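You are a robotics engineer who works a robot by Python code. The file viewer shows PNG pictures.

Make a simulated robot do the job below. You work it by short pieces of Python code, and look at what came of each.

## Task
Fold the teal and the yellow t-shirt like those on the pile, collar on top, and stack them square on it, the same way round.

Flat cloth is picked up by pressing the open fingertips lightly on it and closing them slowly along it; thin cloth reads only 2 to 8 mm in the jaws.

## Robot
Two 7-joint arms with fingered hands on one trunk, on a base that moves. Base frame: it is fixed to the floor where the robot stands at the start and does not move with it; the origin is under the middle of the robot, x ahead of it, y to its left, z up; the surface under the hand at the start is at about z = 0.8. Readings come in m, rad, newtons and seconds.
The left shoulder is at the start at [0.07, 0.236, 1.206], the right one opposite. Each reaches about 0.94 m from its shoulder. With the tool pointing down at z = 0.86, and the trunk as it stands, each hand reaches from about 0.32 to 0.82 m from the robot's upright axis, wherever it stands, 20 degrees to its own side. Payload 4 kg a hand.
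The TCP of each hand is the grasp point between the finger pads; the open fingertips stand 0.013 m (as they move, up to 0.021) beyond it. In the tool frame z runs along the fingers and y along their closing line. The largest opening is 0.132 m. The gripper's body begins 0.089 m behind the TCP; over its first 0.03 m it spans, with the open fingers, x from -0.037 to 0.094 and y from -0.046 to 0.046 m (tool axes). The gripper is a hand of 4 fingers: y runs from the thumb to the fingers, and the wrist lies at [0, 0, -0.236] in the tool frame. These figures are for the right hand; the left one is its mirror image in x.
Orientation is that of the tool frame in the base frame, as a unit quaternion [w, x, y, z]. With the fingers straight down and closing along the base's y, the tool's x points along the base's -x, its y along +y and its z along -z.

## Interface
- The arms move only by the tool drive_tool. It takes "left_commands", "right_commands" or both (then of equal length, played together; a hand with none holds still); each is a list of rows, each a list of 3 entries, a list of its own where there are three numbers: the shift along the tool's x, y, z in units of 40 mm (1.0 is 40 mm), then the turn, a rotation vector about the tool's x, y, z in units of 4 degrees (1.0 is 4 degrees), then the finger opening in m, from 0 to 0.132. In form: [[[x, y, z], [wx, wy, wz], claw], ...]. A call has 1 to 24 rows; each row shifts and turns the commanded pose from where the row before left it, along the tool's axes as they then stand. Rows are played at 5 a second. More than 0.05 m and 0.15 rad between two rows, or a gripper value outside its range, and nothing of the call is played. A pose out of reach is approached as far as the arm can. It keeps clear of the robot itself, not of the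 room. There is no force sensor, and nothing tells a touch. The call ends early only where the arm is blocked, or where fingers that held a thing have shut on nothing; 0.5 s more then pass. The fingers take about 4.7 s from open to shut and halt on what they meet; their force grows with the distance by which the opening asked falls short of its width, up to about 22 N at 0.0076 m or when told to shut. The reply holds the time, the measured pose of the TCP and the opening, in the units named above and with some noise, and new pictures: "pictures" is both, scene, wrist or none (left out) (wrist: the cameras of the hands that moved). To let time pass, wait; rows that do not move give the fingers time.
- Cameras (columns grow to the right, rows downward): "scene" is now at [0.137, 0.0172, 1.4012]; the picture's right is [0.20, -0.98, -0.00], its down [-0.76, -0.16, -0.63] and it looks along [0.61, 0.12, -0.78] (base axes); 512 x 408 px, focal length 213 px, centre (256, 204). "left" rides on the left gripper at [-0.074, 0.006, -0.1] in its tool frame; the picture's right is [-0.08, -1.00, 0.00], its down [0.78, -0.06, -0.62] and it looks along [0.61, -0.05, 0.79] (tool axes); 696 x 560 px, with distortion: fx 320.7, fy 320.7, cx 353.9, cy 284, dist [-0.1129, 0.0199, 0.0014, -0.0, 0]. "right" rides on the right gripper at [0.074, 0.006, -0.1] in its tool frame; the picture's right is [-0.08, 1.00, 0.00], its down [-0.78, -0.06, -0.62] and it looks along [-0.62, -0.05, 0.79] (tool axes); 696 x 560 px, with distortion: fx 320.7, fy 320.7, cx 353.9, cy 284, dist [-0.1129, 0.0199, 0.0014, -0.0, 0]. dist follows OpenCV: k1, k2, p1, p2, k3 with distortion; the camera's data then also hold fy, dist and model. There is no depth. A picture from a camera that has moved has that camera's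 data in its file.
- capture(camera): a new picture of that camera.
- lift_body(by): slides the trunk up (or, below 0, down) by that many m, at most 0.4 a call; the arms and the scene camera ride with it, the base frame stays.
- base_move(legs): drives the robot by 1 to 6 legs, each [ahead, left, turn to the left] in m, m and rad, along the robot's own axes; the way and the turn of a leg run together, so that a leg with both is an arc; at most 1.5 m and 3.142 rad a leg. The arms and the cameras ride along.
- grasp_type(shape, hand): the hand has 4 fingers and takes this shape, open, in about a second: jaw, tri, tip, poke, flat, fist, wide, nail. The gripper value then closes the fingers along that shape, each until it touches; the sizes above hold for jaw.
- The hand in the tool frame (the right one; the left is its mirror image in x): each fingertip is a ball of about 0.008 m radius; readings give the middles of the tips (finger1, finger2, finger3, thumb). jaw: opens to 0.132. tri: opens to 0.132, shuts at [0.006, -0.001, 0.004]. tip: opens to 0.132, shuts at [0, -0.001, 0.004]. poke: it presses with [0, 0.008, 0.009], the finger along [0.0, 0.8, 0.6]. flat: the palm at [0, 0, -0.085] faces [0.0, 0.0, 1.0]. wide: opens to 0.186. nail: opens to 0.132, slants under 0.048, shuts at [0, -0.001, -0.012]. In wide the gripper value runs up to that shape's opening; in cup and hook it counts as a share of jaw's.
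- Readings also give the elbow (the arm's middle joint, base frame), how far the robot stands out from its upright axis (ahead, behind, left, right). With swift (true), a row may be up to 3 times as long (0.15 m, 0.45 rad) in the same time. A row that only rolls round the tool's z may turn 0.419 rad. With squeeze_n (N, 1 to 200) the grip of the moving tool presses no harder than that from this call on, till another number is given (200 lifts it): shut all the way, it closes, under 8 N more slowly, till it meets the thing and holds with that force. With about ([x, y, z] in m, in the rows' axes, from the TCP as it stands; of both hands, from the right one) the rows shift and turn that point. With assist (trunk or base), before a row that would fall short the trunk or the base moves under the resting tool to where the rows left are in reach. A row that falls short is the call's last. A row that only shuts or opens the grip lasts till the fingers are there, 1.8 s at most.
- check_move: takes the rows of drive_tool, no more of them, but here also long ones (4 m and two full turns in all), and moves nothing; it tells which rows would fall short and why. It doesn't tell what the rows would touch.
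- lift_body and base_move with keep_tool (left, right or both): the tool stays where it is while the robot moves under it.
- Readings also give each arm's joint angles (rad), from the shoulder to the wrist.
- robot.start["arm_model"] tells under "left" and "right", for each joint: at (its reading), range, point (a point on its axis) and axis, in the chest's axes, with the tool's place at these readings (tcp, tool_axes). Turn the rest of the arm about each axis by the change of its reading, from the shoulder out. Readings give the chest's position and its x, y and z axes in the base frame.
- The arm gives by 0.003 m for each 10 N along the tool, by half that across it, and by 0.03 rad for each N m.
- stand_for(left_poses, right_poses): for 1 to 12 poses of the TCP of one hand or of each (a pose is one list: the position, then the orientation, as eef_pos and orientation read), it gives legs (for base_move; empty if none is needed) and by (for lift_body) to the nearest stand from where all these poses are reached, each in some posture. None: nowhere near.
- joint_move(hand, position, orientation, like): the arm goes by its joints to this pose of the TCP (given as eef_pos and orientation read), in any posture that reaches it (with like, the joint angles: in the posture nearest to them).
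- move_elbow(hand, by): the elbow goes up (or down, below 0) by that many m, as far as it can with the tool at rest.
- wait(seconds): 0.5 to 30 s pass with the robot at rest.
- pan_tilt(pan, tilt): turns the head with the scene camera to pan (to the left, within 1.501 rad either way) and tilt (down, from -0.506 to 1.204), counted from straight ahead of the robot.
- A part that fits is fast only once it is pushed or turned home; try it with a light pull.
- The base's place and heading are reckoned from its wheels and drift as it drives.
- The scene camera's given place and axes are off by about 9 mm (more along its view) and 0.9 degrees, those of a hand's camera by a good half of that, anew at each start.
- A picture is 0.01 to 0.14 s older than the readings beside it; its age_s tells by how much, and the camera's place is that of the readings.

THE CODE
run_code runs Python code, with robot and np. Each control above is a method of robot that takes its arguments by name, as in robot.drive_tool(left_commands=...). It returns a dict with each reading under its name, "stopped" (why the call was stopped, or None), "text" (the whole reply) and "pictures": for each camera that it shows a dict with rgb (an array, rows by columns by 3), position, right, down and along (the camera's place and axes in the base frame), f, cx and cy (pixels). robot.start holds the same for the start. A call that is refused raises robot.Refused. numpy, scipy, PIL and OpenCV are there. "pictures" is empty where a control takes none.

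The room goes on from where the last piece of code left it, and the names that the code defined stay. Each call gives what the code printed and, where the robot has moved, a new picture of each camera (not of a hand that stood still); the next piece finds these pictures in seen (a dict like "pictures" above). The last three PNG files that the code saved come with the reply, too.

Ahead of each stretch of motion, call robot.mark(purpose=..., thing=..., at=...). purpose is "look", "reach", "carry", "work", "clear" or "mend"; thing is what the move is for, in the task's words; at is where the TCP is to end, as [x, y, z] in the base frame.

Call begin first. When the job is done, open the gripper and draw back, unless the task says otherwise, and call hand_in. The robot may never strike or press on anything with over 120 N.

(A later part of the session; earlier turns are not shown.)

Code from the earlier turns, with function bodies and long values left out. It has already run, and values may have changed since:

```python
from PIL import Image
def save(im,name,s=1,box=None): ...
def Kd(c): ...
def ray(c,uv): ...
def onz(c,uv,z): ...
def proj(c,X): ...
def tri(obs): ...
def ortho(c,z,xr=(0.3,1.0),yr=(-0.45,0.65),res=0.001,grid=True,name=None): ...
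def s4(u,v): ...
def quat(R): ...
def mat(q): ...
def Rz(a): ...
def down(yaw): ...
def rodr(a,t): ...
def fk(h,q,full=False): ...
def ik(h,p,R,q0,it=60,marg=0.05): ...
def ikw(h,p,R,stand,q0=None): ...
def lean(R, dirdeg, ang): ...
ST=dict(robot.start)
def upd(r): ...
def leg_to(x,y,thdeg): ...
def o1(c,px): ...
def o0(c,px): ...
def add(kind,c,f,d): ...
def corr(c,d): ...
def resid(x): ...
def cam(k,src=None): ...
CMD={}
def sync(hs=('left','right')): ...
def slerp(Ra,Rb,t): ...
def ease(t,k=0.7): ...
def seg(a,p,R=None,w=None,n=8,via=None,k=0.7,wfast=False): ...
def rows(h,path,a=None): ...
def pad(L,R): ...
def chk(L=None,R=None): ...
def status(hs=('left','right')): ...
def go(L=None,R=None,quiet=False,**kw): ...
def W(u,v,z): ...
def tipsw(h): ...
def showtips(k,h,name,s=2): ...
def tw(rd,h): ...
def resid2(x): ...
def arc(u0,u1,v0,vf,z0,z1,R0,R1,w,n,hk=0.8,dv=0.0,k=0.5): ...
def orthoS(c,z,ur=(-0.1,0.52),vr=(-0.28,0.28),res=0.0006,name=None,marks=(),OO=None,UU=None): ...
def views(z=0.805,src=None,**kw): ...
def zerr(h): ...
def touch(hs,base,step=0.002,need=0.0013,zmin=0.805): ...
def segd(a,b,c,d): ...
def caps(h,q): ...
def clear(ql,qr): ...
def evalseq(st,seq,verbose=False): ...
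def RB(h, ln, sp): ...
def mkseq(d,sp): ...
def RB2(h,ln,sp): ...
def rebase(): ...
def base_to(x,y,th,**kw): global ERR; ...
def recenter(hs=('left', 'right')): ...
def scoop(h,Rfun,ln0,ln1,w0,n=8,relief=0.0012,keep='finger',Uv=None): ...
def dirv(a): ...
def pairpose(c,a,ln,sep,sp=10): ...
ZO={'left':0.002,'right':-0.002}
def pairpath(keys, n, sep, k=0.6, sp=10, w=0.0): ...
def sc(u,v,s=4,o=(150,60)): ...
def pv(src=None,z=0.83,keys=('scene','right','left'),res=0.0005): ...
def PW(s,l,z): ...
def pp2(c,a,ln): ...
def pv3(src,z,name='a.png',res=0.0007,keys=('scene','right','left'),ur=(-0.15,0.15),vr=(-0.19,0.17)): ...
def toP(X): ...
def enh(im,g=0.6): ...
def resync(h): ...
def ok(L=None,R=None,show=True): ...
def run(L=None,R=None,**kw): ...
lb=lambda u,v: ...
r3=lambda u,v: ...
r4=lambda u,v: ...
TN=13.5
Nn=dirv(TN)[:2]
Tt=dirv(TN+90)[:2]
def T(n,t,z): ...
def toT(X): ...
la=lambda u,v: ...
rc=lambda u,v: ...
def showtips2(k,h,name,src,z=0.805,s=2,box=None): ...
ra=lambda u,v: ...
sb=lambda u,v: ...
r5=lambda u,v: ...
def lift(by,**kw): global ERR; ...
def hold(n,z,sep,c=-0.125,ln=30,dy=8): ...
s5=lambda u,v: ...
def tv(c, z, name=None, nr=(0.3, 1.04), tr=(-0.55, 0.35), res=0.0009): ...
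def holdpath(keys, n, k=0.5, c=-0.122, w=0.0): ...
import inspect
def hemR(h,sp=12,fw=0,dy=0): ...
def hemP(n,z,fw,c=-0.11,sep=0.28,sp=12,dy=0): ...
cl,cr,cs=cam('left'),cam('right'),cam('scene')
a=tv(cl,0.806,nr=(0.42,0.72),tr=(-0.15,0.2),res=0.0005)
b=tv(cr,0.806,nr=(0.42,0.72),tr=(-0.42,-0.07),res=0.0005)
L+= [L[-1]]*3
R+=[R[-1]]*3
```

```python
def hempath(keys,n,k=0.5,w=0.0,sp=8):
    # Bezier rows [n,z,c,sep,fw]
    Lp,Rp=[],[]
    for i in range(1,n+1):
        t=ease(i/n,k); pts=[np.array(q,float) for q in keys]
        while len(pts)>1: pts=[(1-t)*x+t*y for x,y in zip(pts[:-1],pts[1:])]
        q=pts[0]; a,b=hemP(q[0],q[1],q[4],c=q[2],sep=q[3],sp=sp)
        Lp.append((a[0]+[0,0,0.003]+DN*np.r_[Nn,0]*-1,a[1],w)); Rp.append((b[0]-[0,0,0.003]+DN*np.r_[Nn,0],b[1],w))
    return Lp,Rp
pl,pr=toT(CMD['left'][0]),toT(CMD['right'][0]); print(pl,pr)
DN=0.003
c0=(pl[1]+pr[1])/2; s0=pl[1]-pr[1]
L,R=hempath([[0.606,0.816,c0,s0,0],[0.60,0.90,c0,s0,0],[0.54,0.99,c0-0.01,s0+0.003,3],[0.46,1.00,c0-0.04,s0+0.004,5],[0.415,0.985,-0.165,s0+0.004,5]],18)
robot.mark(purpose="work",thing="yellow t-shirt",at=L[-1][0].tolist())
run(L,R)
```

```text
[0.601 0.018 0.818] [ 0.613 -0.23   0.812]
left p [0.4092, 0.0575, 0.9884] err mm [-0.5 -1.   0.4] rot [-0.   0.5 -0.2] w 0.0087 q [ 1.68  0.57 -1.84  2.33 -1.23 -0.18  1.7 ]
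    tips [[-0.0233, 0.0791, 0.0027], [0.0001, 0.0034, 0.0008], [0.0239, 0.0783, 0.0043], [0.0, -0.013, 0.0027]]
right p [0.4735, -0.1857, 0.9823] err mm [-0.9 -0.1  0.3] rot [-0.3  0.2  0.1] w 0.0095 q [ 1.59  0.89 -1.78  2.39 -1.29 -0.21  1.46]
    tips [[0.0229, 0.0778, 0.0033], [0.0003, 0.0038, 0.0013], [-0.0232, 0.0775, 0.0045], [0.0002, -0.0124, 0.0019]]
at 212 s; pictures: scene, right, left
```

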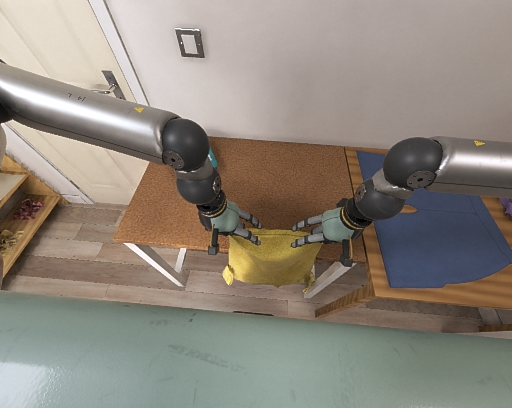

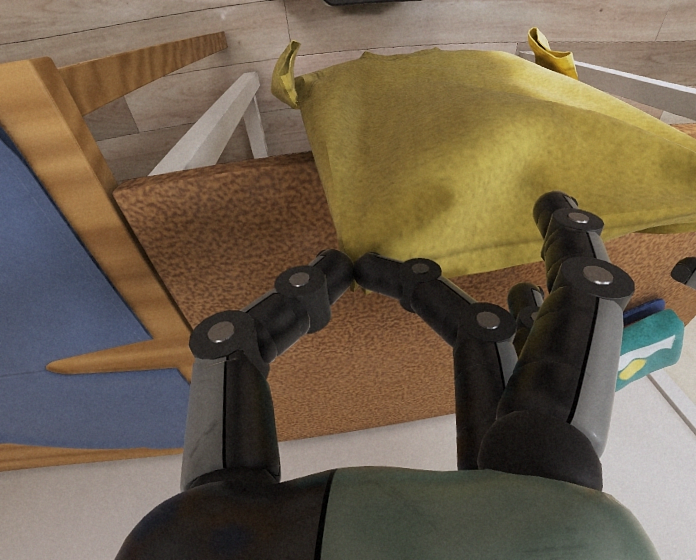

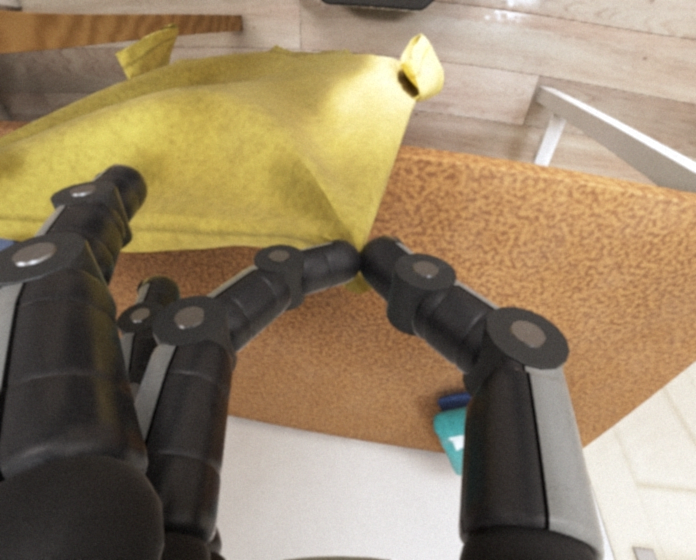

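```python
c=-0.165
def sideR(thumb,sp=6,fw=0,dy=0):
    # thumb: +1 thumb toward +t (left), -1 toward -t (right); sp>0 raises the finger side
    if thumb>0: return lean(lean(down(TN+180+dy),TN-90,sp),TN,fw)
    return lean(lean(down(TN+dy),TN+90,sp),TN,fw)
seqL=[((T(0.85,c+0.124,0.82),sideR(1,6,10)),(T(0.53,c+0.21,0.815),sideR(1,6,-5))),
      ((T(0.85,c+0.085,0.87),sideR(1,6,10)),(T(0.53,c+0.085,0.92),sideR(1,0,-5))),
      ((T(0.85,c+0.02,0.83),sideR(1,6,10)),(T(0.53,c-0.06,0.83),sideR(1,0,-5)))]
seqR1=[((T(0.53,c-0.21,0.815),sideR(-1,6,-5)),(T(0.85,c-0.134,0.82),sideR(-1,6,10))),
      ((T(0.53,c-0.085,0.92),sideR(-1,0,-5)),(T(0.85,c-0.085,0.87),sideR(-1,6,10))),
      ((T(0.53,c+0.06,0.83),sideR(-1,0,-5)),(T(0.85,c-0.02,0.83),sideR(-1,6,10)))]
seqR2=[((T(0.85,c-0.134,0.82),sideR(-1,6,10)),(T(0.53,c-0.21,0.815),sideR(-1,6,-5))),
      ((T(0.85,c-0.085,0.87),sideR(-1,6,10)),(T(0.53,c-0.085,0.92),sideR(-1,0,-5))),
      ((T(0.85,c-0.02,0.83),sideR(-1,6,10)),(T(0.53,c+0.06,0.83),sideR(-1,0,-5)))]
pre=[(hemP(0.85,0.82,10,c=c,sep=0.25))]
import time
t0=time.time()
for nb in (0.16,0.21):
  for tb in (-0.165,-0.05,0.03):
    for hd in (0,-15,-30):
      for cz in (1.3457,):
        p=T(nb,tb,0); st=(p[0],p[1],TN+hd,cz)
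        mid=[(seqL[0][0],(T(0.65,c,0.9),sideR(-1,0,0,90)))]
        print(nb,tb,hd,cz,'L',evalseq(st,pre+mid+seqL),'R2',evalseq(st,pre+[(( T(0.75,c,0.9),sideR(1,0,0,-90)),seqR2[0][1])]+seqR2)[2:])
print(time.time()-t0)
```

```text
0.16 -0.165 0 1.3457 L [(0, 0, 202), (0, 0, 99), (0, 41, 16), (0, 0, 43), (0, 0, 88)] R2 [(85, 0, 134), (49, 0, 20), (24, 0, -29)]
0.16 -0.165 -15 1.3457 L [(0, 24, 209), (0, 0, 120), (0, 99, 122), (0, 0, 93), (0, 0, 123)] R2 [(31, 133, -31), (0, 155, -7), (0, 45, 141)]
0.16 -0.165 -30 1.3457 L [(0, 83, 245), (0, 40, 157), (0, 147, 155), (0, 135, 138), (0, 61, 104)] R2 [(0, 0, 131), (0, 0, 100), (0, 40, 105)]
0.16 -0.05 0 1.3457 L [(0, 0, 202), (0, 0, 78), (0, 0, -40), (0, 0, 14), (27, 0, 105)] R2 [(126, 0, 158), (90, 0, 103), (66, 0, -6)]
0.16 -0.05 -15 1.3457 L [(0, 21, 197), (0, 81, 59), (0, 51, 120), (0, 119, 116), (0, 142, 49)] R2 [(78, 119, 124), (40, 168, -53), (28, 123, -14)]
0.16 -0.05 -30 1.3457 L [(0, 87, 252), (0, 0, 128), (0, 79, 128), (0, 0, 108), (0, 0, 123)] R2 [(43, 85, -18), (0, 128, -3), (15, 45, 101)]
0.16 0.03 0 1.3457 L [(7, 0, 204), (19, 0, 88), (19, 0, -28), (26, 0, 54), (71, 0, 137)] R2 [(218, 0, 293), (180, 0, 180), (143, 0, 59)]
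0.16 0.03 -15 1.3457 L [(0, 30, 192), (0, 92, 32), (0, 163, 39), (0, 168, -1), (8, 136, -7)] R2 [(134, 100, 210), (86, 169, -2), (57, 125, -26)]
0.16 0.03 -30 1.3457 L [(0, 96, 179), (0, 0, 126), (0, 36, 112), (0, 0, 108), (0, 0, 123)] R2 [(95, 59, 117), (47, 122, -21), (14, 118, 26)]
0.21 -0.165 0 1.3457 L [(0, 0, 202), (0, 0, 121), (0, 37, 48), (0, 0, 86), (0, 0, 123)] R2 [(69, 0, 142), (32, 0, 38), (0, 0, 2)]
0.21 -0.165 -15 1.3457 L [(0, 0, 202), (0, 0, 128), (0, 88, 114), (0, 0, 105), (0, 0, 123)] R2 [(0, 0, 103), (0, 0, 67), (0, 0, 77)]
0.21 -0.165 -30 1.3457 L [(0, 85, 245), (0, 20, 143), (0, 113, 151), (0, 111, 158), (0, 82, 120)] R2 [(0, 0, 139), (0, 0, 117), (0, 27, 116)]
0.21 -0.05 0 1.3457 L [(0, 0, 202), (0, 0, 120), (0, 0, 43), (0, 0, 94), (1, 0, 109)] R2 [(154, 0, 256), (108, 0, 108), (68, 0, 27)]
0.21 -0.05 -15 1.3457 L [(0, 0, 202), (0, 0, 128), (0, 21, 87), (0, 0, 108), (0, 0, 123)] R2 [(60, 0, 139), (20, 0, 45), (0, 0, 21)]
0.21 -0.05 -30 1.3457 L [(0, 39, 255), (0, 67, 114), (0, 59, 140), (0, 121, 122), (0, 132, 70)] R2 [(5, 116, -31), (21, 163, 3), (43, 177, 88)]
0.21 0.03 0 1.3457 L [(0, 0, 202), (0, 0, 110), (0, 0, 8), (0, 0, 61), (72, 0, 141)] R2 [(154, 0, 195), (116, 0, 118), (81, 0, 41)]
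0.21 0.03 -15 1.3457 L [(0, 0, 202), (0, 0, 127), (0, 0, 89), (0, 0, 108), (0, 0, 123)] R2 [(114, 0, 183), (71, 0, 86), (37, 0, 18)]
0.21 0.03 -30 1.3457 L [(0, 48, 190), (0, 92, 114), (0, 44, 133), (0, 149, 94), (0, 169, 44)] R2 [(64, 90, 87), (13, 169, -46), (0, 141, 34)]
2.926852226257324
at 212 s; pictures: none, as the robot has not moved
```

```python
def dense(seq,m=4):
    out=[seq[0]]
    for a,b in zip(seq[:-1],seq[1:]):
        for i in range(1,m+1):
            t=i/m; out.append(tuple(((1-t)*x[0]+t*y[0],slerp(x[1],y[1],t)) for x,y in zip(a,b)))
    return out
def ev2(st,seq,skip=0,m=4):
    o=np.array(evalseq(st,dense(seq,m)))[skip*m:]
    return int(o[:,0].max()),int(o[:,1].max()),int(o[:,2].min())
now2=((CMD['left'][0],CMD['left'][1]),(CMD['right'][0],CMD['right'][1]))
def mkL(fw=10,dyr=0,spr=6):
    return [((T(0.85,c+0.124,0.82),sideR(1,6,fw)),(T(0.53,c+0.21,0.815),sideR(1,spr,0,dyr))),
      ((T(0.85,c+0.085,0.87),sideR(1,6,fw)),(T(0.53,c+0.085,0.92),sideR(1,0,0,dyr/2))),
      ((T(0.85,c+0.0,0.83),sideR(1,6,fw)),(T(0.53,c-0.09,0.83),sideR(1,0,0,0)))]
for nb,tb,hd in [(0.21,-0.12,0),(0.21,-0.08,0),(0.21,-0.05,0),(0.21,-0.05,-5),(0.21,-0.05,-10),(0.21,0.0,-5),(0.21,0,-10),(0.21,0.03,-15),(0.21,-0.12,-5)]:
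    p=T(nb,tb,0); o=[]
    for cz in (1.3457,1.28):
        st=(p[0],p[1],TN+hd,cz)
        sL=mkL(); mid=[(sL[0][0],(T(0.62,c-0.03,0.9),sideR(-1,0,0,90)))]
        o.append(ev2(st,[hemP(0.62,0.88,5,c=c,sep=0.25)]+pre+mid+sL,1))
    print(nb,tb,hd,o)
```

```text
0.21 -0.12 0 [(0, 10, 52), (0, 12, 45)]
0.21 -0.08 0 [(0, 0, 57), (0, 0, 45)]
0.21 -0.05 0 [(10, 0, 55), (0, 0, 50)]
0.21 -0.05 -5 [(0, 0, 73), (0, 0, 59)]
0.21 -0.05 -10 [(0, 3, 83), (0, 6, 70)]
0.21 0.0 -5 [(15, 0, 68), (2, 0, 67)]
0.21 0 -10 [(0, 0, 88), (0, 0, 77)]
0.21 0.03 -15 [(0, 0, 90), (0, 0, 89)]
0.21 -0.12 -5 [(0, 27, 71), (0, 30, 57)]
at 212 s; pictures: none, as the robot has not moved
```

```python
S0=s0+0.004
L,R=hempath([[0.415,0.985,-0.165,S0,5],[0.48,0.90,-0.165,S0,5],[0.56,0.85,-0.165,S0,5],[0.66,0.85,-0.165,S0,7],[0.74,0.85,-0.165,S0,10]],20,k=0.4)
robot.mark(purpose="work",thing="yellow t-shirt",at=L[-1][0].tolist())
run(L,R)
```

```text
left p [0.7257, 0.1332, 0.8523] err mm [ 0.  -1.1 -0.7] rot [-0.1 -0.3  0.2] w 0.0087 q [ 1.4   0.13 -2.    0.82 -0.88  0.15  0.78]
    tips [[-0.0233, 0.0791, 0.0027], [0.0001, 0.0034, 0.0008], [0.0239, 0.0783, 0.0043], [0.0, -0.013, 0.0027]]
right p [0.7909, -0.1098, 0.8463] err mm [ 0.4 -0.1 -0.7] rot [-0.   0.2 -0.2] w 0.0091 q [ 1.36  0.31 -1.87  0.83 -0.94  0.11  0.6 ]
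    tips [[0.0229, 0.0778, 0.0033], [0.0003, 0.0038, 0.0013], [-0.0232, 0.0775, 0.0045], [0.0002, -0.0124, 0.0019]]
at 217 s; pictures: scene, right, left
```

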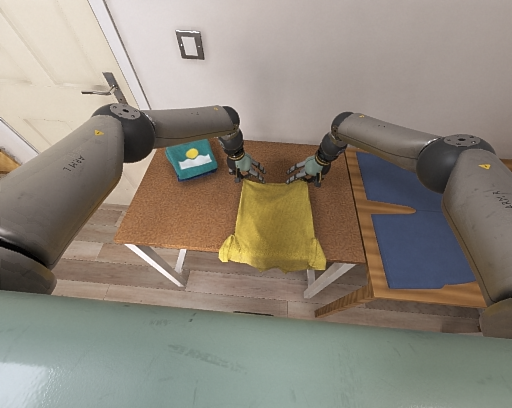

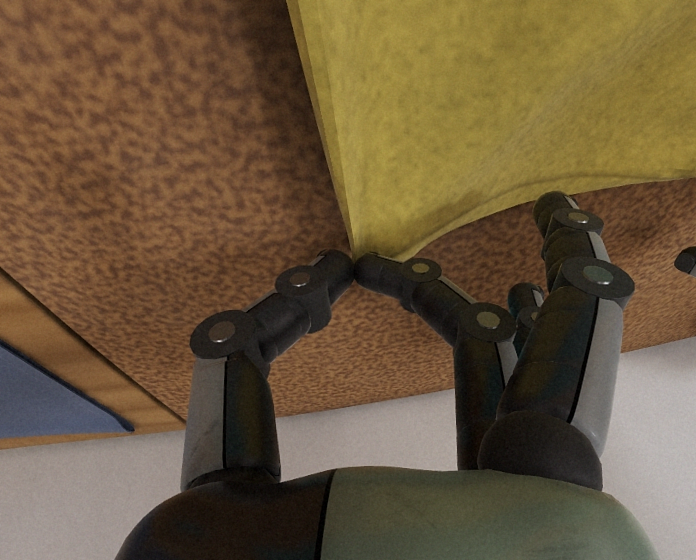

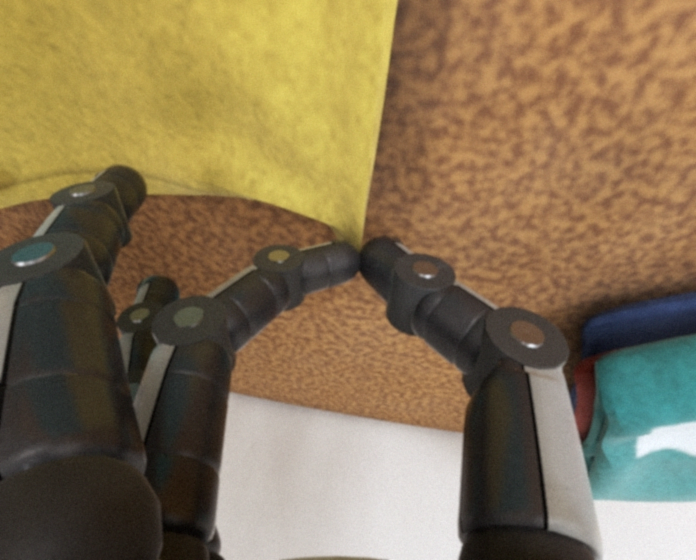

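```python
tv(cam('scene'),0.806,'b.png',nr=(0.30,0.85),tr=(-0.5,0.2),res=0.0006)
save(seen['scene']['rgb'],'s.png',5,box=(190,160,360,290))
print([ (k,ST[k]) for k in ST if 'stand' in k])
```

```text
[('stands out', [0.74, 0.29, 0.34, 0.39])]
at 217 s; pictures: b.png, s.png
```

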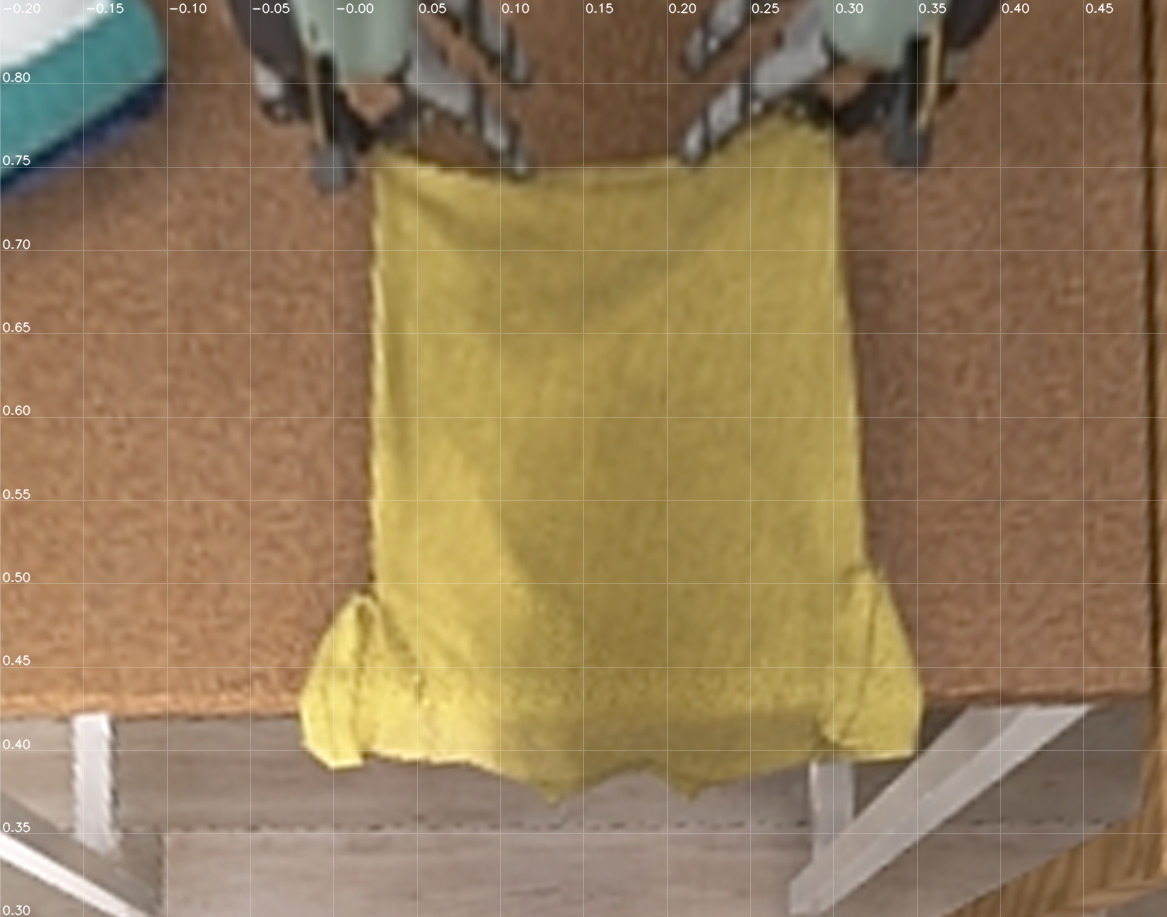

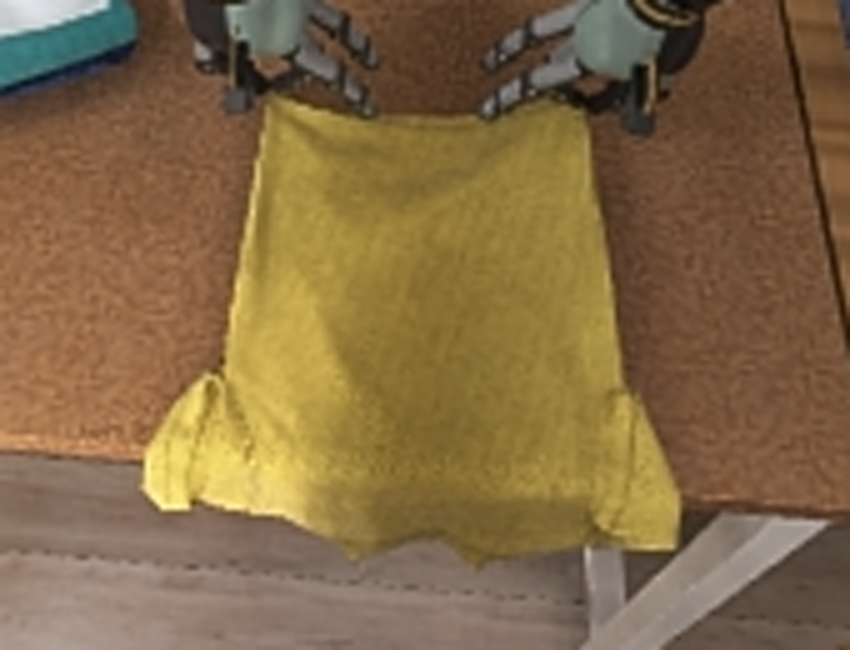

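```python
p=T(0.21,-0.03,0)
robot.mark(purpose="work",thing="yellow t-shirt",at=T(0.85,-0.04,0.83).tolist())
base_to(p[0],p[1],TN-8,keep_tool='both')
status()
L,R=hempath([[0.74,0.85,-0.165,S0,10],[0.82,0.85,-0.165,S0,10],[0.852,0.828,-0.165,S0+0.002,10]],10,k=0.6)
print(toT(CMD['left'][0]),toT(CMD['right'][0]))
if ok(L,R): run(L,R)
```

```text
[0.205, 0.0218, 0.097] [0.2116, 0.0226, 1.3461]
left p [0.7211, 0.1372, 0.853] err mm [ 0.  -1.1 -0.7] rot [0. 0. 0.] w 0.0087 q [ 1.4   0.42 -1.93  1.67 -0.97 -0.34  1.32]
    tips [[-0.0233, 0.0791, 0.0027], [0.0001, 0.0034, 0.0008], [0.0239, 0.0783, 0.0043], [0.0, -0.013, 0.0027]]
right p [0.7868, -0.106, 0.847] err mm [ 0.4 -0.1 -0.7] rot [0. 0. 0.] w 0.0091 q [ 1.36  0.68 -1.88  1.56 -0.9  -0.17  0.68]
    tips [[0.0229, 0.0778, 0.0033], [0.0003, 0.0038, 0.0013], [-0.0232, 0.0775, 0.0045], [0.0002, -0.0124, 0.0019]]
[ 0.733 -0.034  0.854] [ 0.74  -0.287  0.848]
left p [0.8349, 0.1606, 0.8299] err mm [ 0.5 -0.9 -1.1] rot [-0.   0.1  0.1] w 0.0087 q [ 1.37  0.26 -1.95  1.15 -0.89 -0.09  1.04]
    tips [[-0.0233, 0.0791, 0.0027], [0.0001, 0.0034, 0.0008], [0.0239, 0.0783, 0.0043], [0.0, -0.013, 0.0027]]
right p [0.9008, -0.0838, 0.8241] err mm [ 1.2  0.8 -0.9] rot [0.  0.2 0.2] w 0.0091 q [ 1.32  0.35 -1.88  0.89 -0.9   0.11  0.46]
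    tips [[0.0229, 0.0778, 0.0033], [0.0003, 0.0038, 0.0013], [-0.0232, 0.0775, 0.0045], [0.0002, -0.0124, 0.0019]]
at 224 s; pictures: scene, right, left
```

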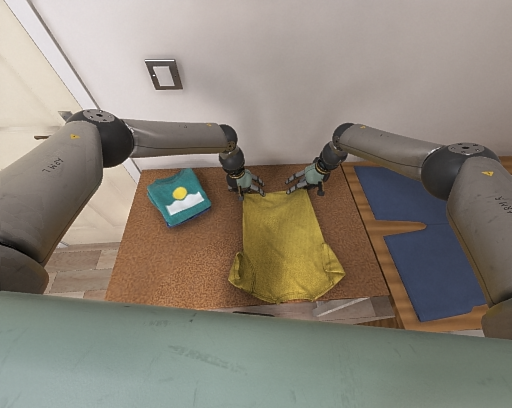

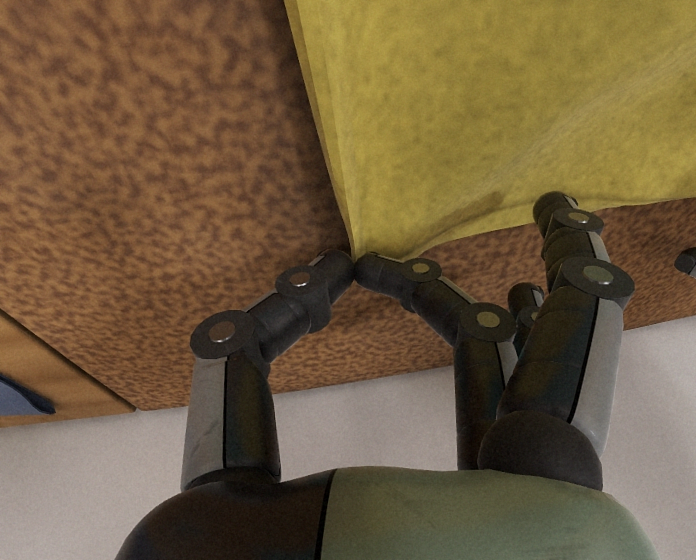

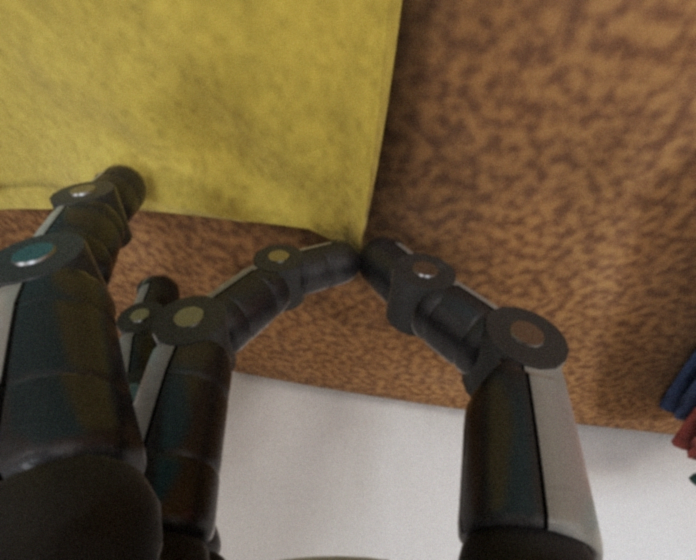

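```python
tv(cam('scene'),0.806,'b.png',nr=(0.36,1.04),tr=(-0.5,0.25),res=0.0006)
save(enh(seen['scene']['rgb'],0.85),'s.png',7,box=(210,180,370,320))
```

```text
at 224 s; pictures: b.png, s.png
```

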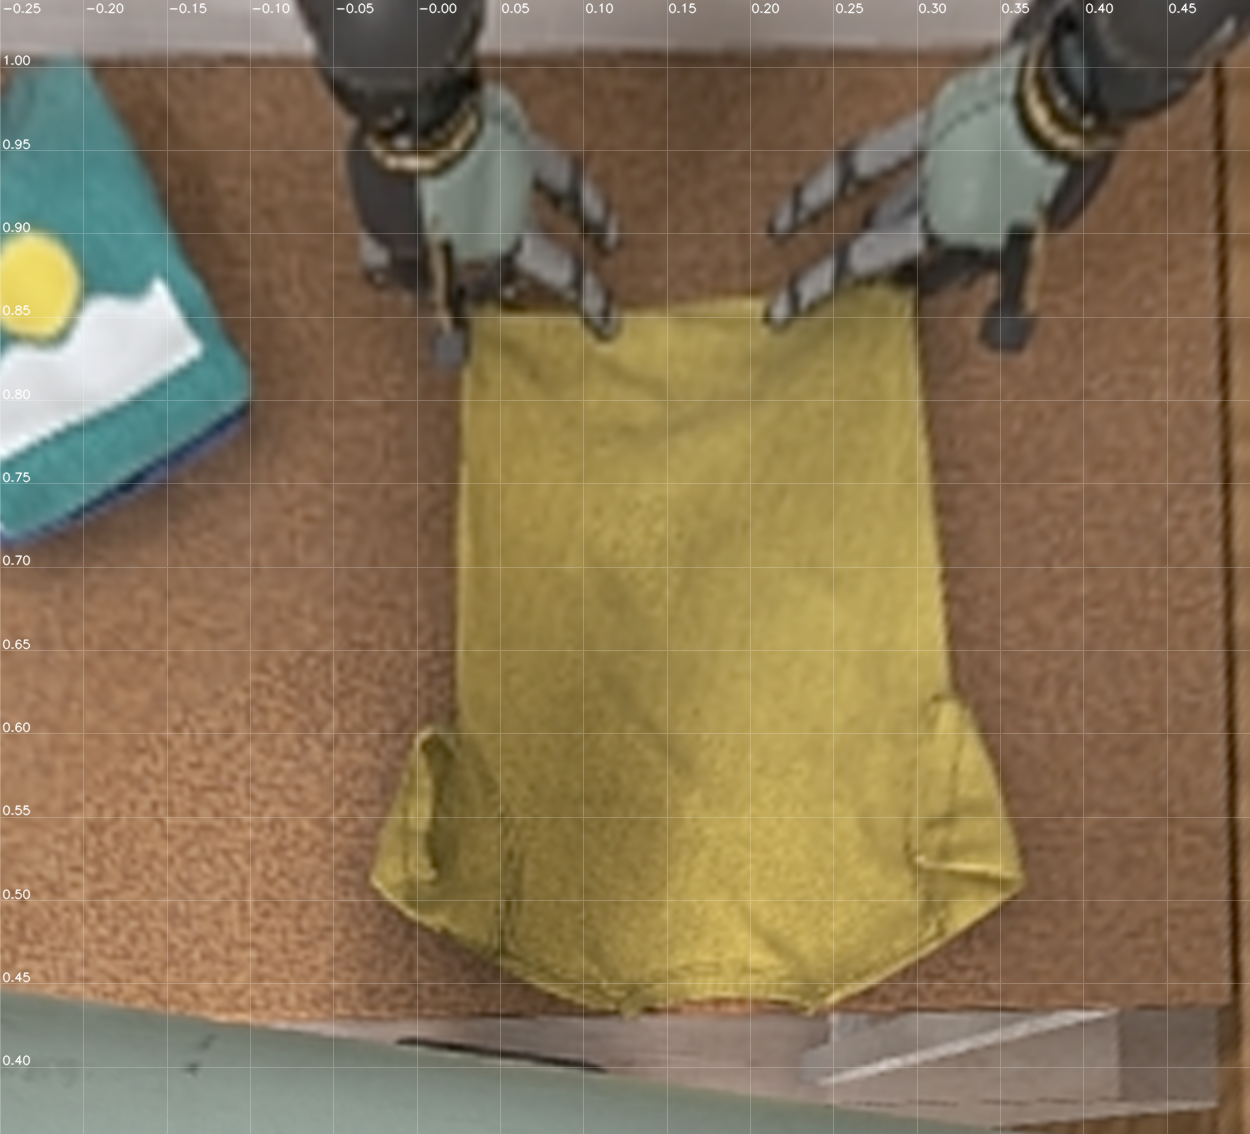

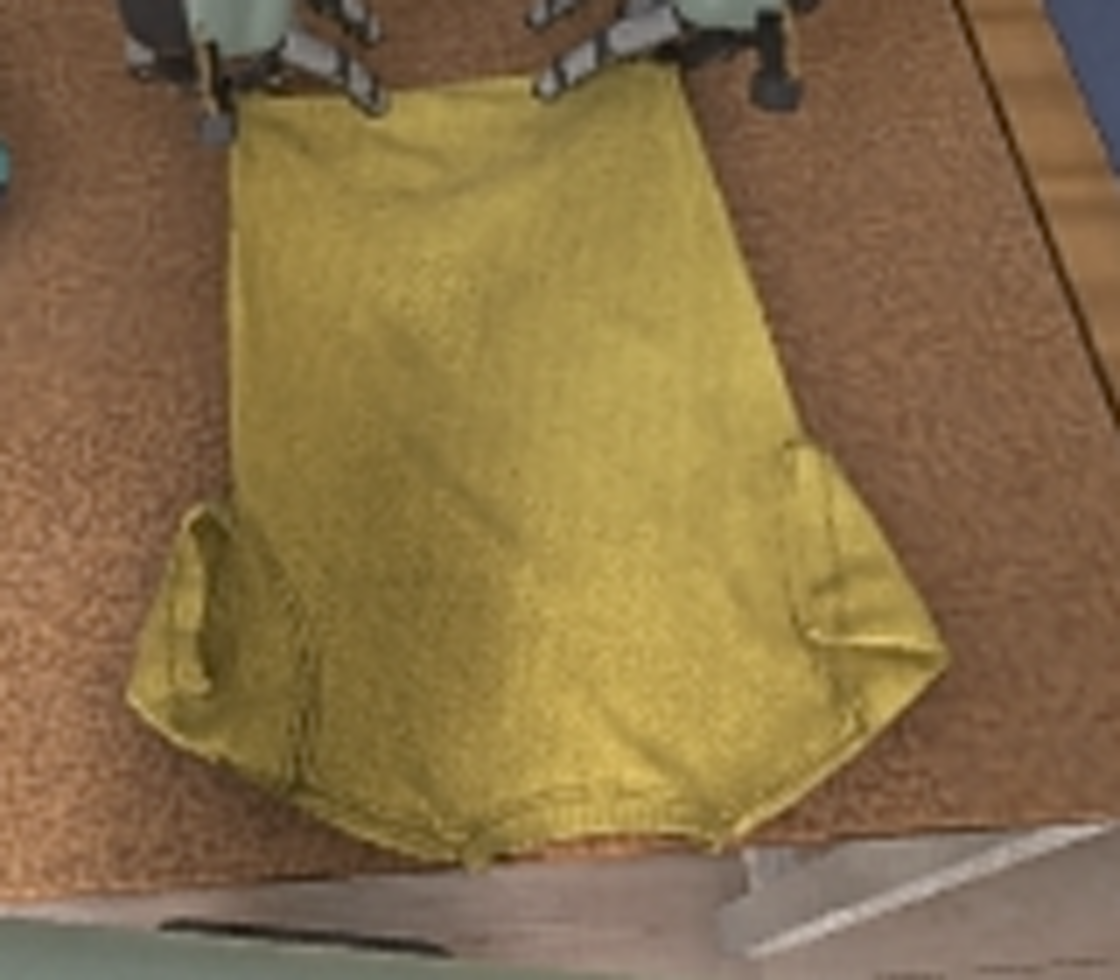

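```python
robot.mark(purpose="work",thing="yellow t-shirt",at=T(0.877,-0.04,0.826).tolist())
L=seg('left',T(0.876,-0.037,0.826),n=5); R=seg('right',T(0.879,-0.293,0.8175),n=5)
# right: open with the thumb sweeping outward, rise, cross over
a=seg(R[-1],T(0.879,-0.305,0.8175),w=0.034,n=6,wfast=False)
b=seg(a[-1],T(0.868,-0.31,0.865),n=4,k=0.3)
m=seg(b[-1],T(0.68,-0.22,0.915),sideR(-1,0,0,92),n=12,k=0.0)
e=seg(m[-1],T(0.565,-0.075,0.885),sideR(1,8,0),n=12,k=0.0)
print(ok(L,R+a+b+m+e))
st=(ST['chest position'][0]-0.0066,ST['chest position'][1],np.degrees(ST['robot x, y, heading'][2]),ST['chest position'][2])
def stand():
    x,y,th=ST['robot x, y, heading']; cp=ST['chest position']; return (cp[0],cp[1],np.degrees(th),cp[2])
print(evalseq(stand(),[(L[-1][:2],r[:2]) for r in (R+a+b+m+e)[::2]]))
```

```text
True
[(0, 0, 194), (0, 0, 194), (0, 0, 194), (0, 0, 197), (0, 0, 203), (0, 0, 206), (0, 0, 209), (0, 0, 213), (0, 0, 202), (0, 0, 191), (0, 0, 183), (0, 0, 177), (0, 0, 174), (0, 0, 173), (0, 0, 158), (0, 0, 147), (0, 0, 136), (0, 0, 124), (0, 0, 115), (0, 0, 111)]
at 224 s; pictures: scene
```

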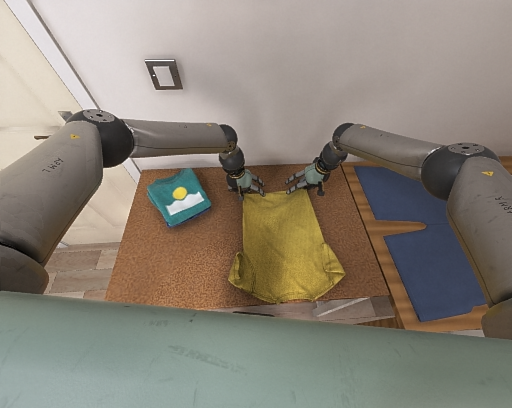

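```python
e=seg(m[-1],T(0.565,-0.075,0.885),sideR(1,8,0),n=14,k=0.25)
run(L,R,quiet=True)
robot.mark(purpose="clear",thing="yellow t-shirt right hem corner",at=b[-1][0].tolist())
run(None,a+b,quiet=True)
robot.mark(purpose="reach",thing="yellow t-shirt left sleeve",at=e[-1][0].tolist())
run(None,m+e[:5],quiet=True)
mid={'right':robot.capture(camera='right')['pictures']['right']}
run(None,e[5:])
save(mid['right']['rgb'],'m.png')
```

```text
right p [0.5681, 0.0617, 0.8845] err mm [ 1.2  2.7 -0.5] rot [-0.1  0.  -0.1] w 0.0334 q [ 1.69 -0.12 -2.19  1.86 -1.07 -0.04 -1.35]
    tips [[0.0237, 0.1034, -0.0113], [0.0002, 0.025, 0.0048], [-0.0223, 0.1019, -0.0119], [0.0004, -0.0256, 0.0039]]
at 236 s; pictures: scene, right, left, m.png
```

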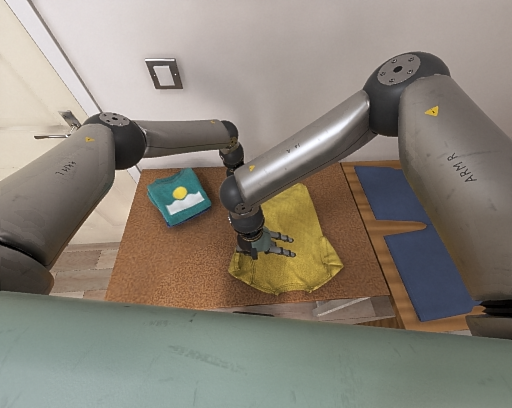

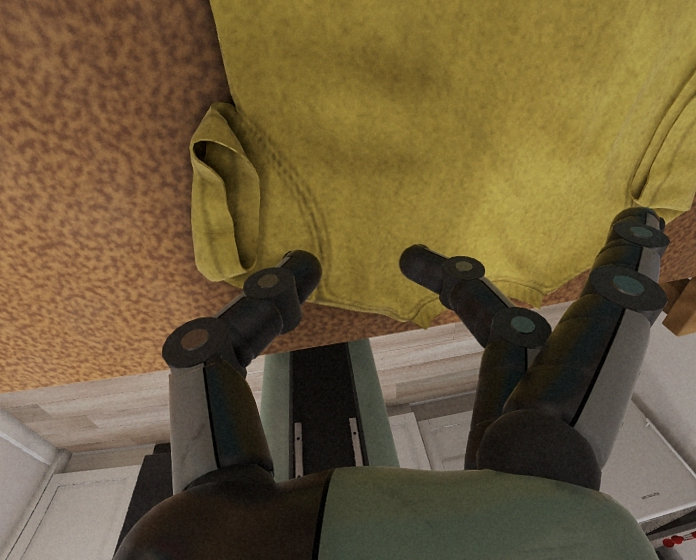

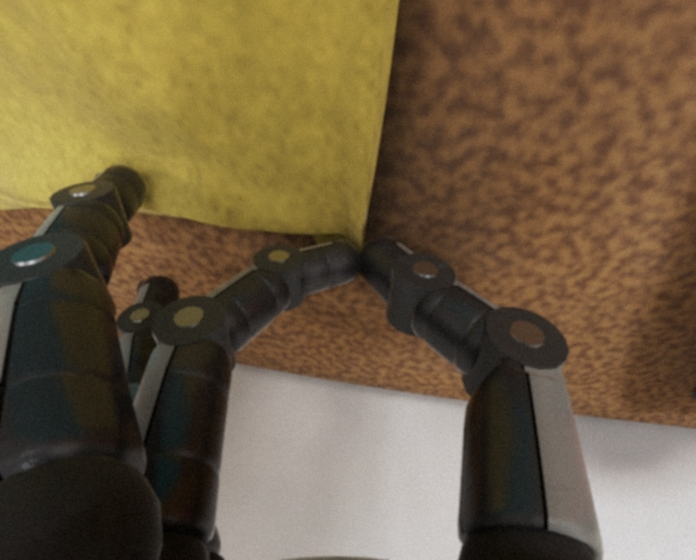

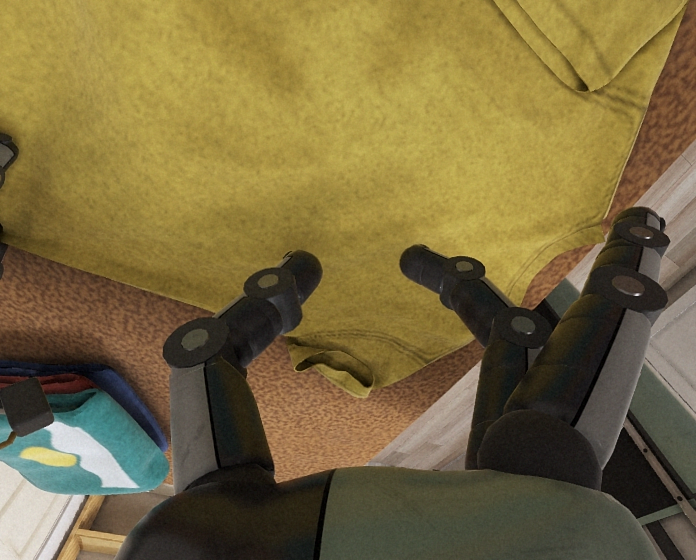

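```python
v1=dict(seen)
save(enh(seen['right']['rgb'],0.8),'a.png',4,box=(160,80,340,320))
save(enh(mid['right']['rgb'],0.8),'m.png',6,box=(270,310,430,420))
a_=tv(cam('right'),0.806,'b.png',nr=(0.42,0.72),tr=(-0.42,0.12),res=0.0005)
```

```text
at 236 s; pictures: a.png, m.png, b.png
```

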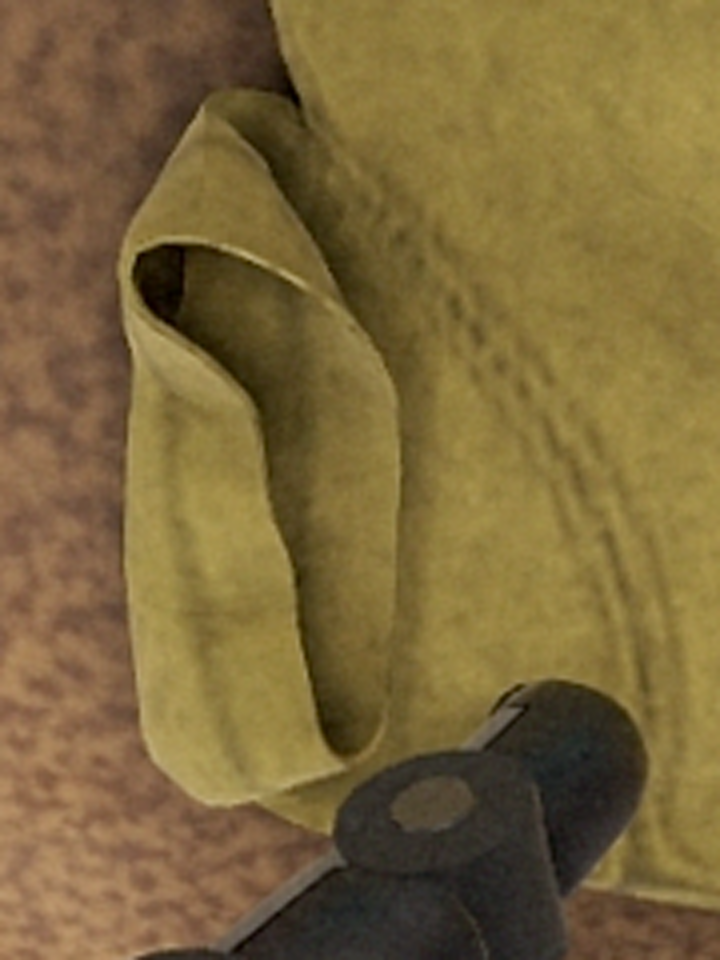

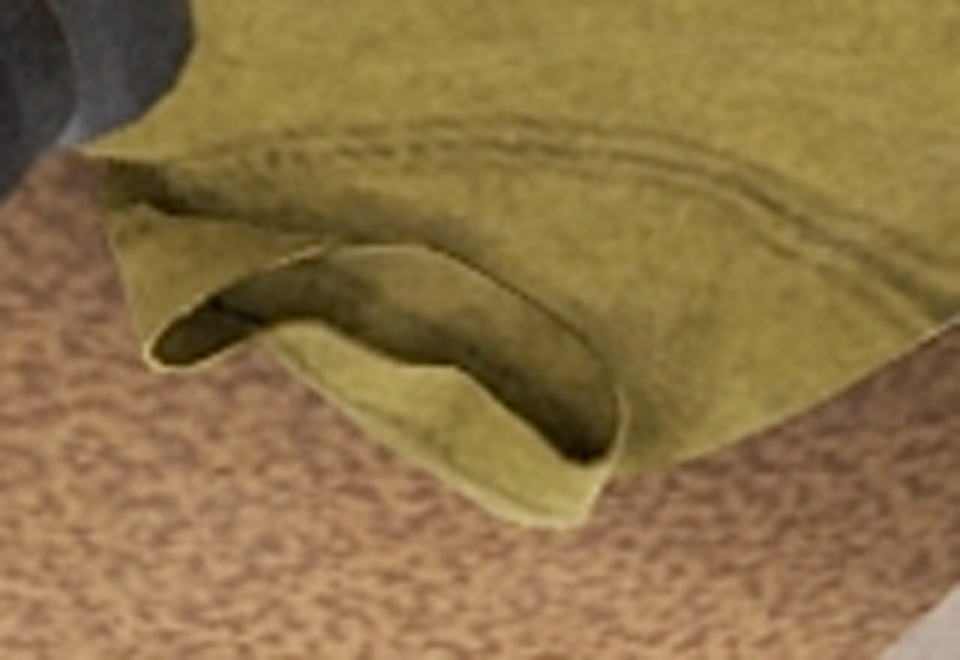

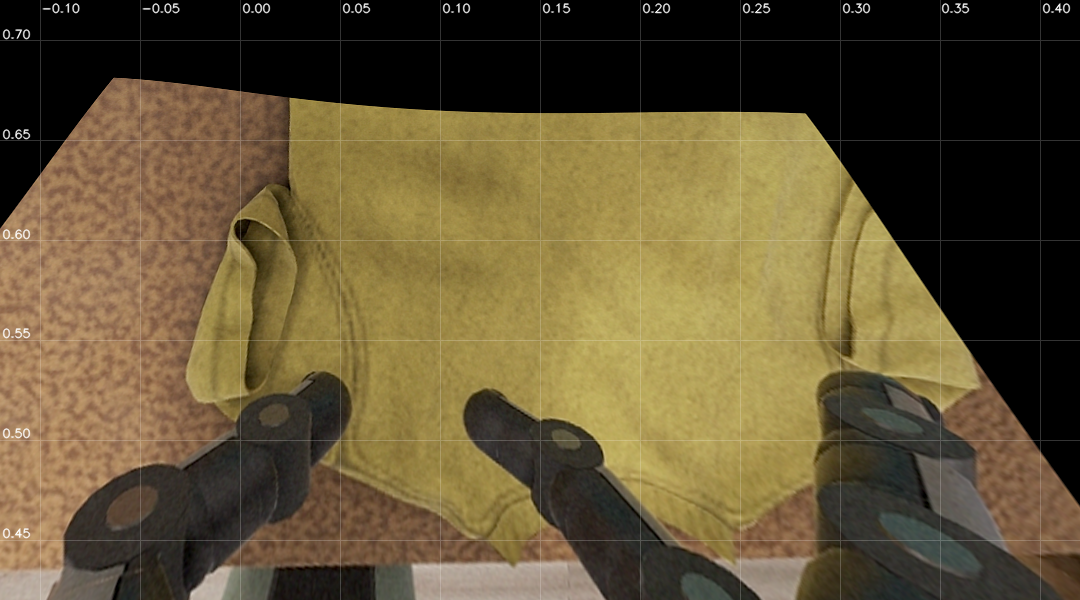

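```python
c1=cam('right',v1); c2=cam('right',mid)
def A_(u,v): return (160+u/4-0.4,80+v/4-0.4)
def M_(u,v): return (270+u/6-0.4,310+v/6-0.4)
for nm,p1,p2 in [('near corner',A_(345,760),M_(590,462)),('far corner',A_(128,270),M_(150,358)),('outer kink',A_(255,410),M_(300,322)),('inner kink',A_(395,400),M_(415,245)),('outer mid',A_(292,585),M_(455,368)),('armpit',A_(300,105),M_(90,155)),('outer near',A_(205,803),M_(560,527))]:
    X,e_=tri([(c1,p1),(c2,p2)]); print(nm,toT(X).round(4),e_)
```

```text
near corner [ 0.54  -0.011  0.827] [array([-0.6, -2.1]), array([1.1, 0.8])]
far corner [ 0.613 -0.003  0.824] [array([-1.1, -2.2]), array([1.2, 0.3])]
outer kink [ 0.591 -0.01   0.815] [array([-1.1, -2.8]), array([1.6, 0.6])]
inner kink [ 0.583 -0.029  0.809] [array([1.6, 3.8]), array([-2.3, -0.8])]
outer mid [ 0.562 -0.007  0.812] [array([-0.6, -1.6]), array([0.9, 0.5])]
armpit [ 0.629 -0.025  0.807] [array([-3.2, -8.3]), array([4.4, 1.1])]
outer near [0.531 0.015 0.821] [array([-0.4, -1.3]), array([0.7, 0.5])]
at 236 s; pictures: none, as the robot has not moved
```

```python
robot.mark(purpose="work",thing="yellow t-shirt left sleeve",at=T(0.553,0.045,0.826).tolist())
Rb=sideR(1,13,0)
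a=seg('right',T(0.556,-0.060,0.829),Rb,n=6,via=[T(0.56,-0.075,0.84)],k=0.4)
b=seg(a[-1],T(0.553,0.048,0.8255),sideR(1,10,0),n=12,via=[T(0.555,-0.02,0.827)],k=0.4)
print(evalseq(stand(),[(CMD['left'][:2],r[:2]) for r in (a+b)[::2]+[b[-1]]]))
if ok(None,a+b): run(None,a+b); print([toT(x).round(4).tolist() for x in tw(ST,'right')])
```

```text
[(0, 0, 109), (0, 0, 106), (0, 0, 105), (0, 0, 102), (0, 0, 98), (0, 0, 92), (0, 0, 83), (0, 0, 70), (0, 0, 59), (0, 1, 57)]
right p [0.5284, 0.1785, 0.8246] err mm [ 1.9  2.7 -0.9] rot [-0.2  0.2 -0.3] w 0.0334 q [ 1.34 -0.41 -2.08  1.33 -1.3  -0.1  -1.49]
    tips [[0.0237, 0.1034, -0.0113], [0.0002, 0.025, 0.0048], [-0.0223, 0.1019, -0.0119], [0.0004, -0.0256, 0.0039]]
[[0.5789, -0.0497, 0.8538], [0.5556, 0.0248, 0.8243], [0.5329, -0.0479, 0.8544], [0.5559, 0.0747, 0.8163]]
at 240 s; pictures: scene, right
```

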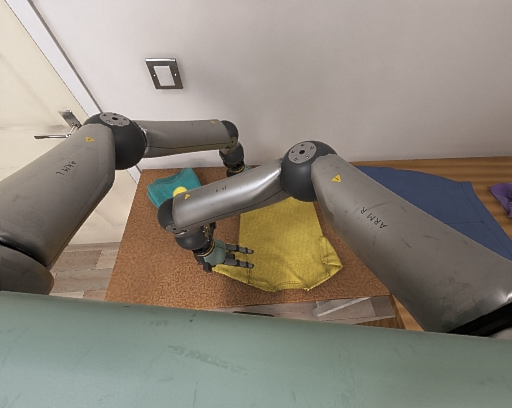

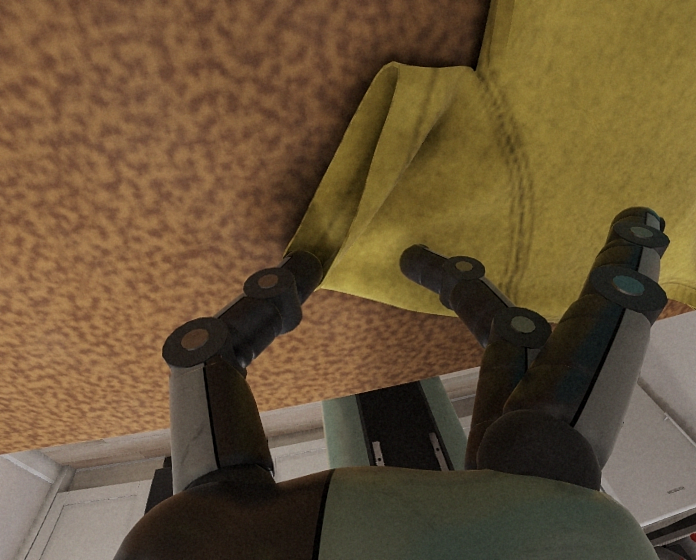

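```python
save(enh(seen['right']['rgb'],0.75),'a.png',4,box=(250,40,550,330))
a_=tv(cam('right'),0.806,'b.png',nr=(0.42,0.72),tr=(-0.3,0.15),res=0.0005)
```

```text
at 240 s; pictures: a.png, b.png
```

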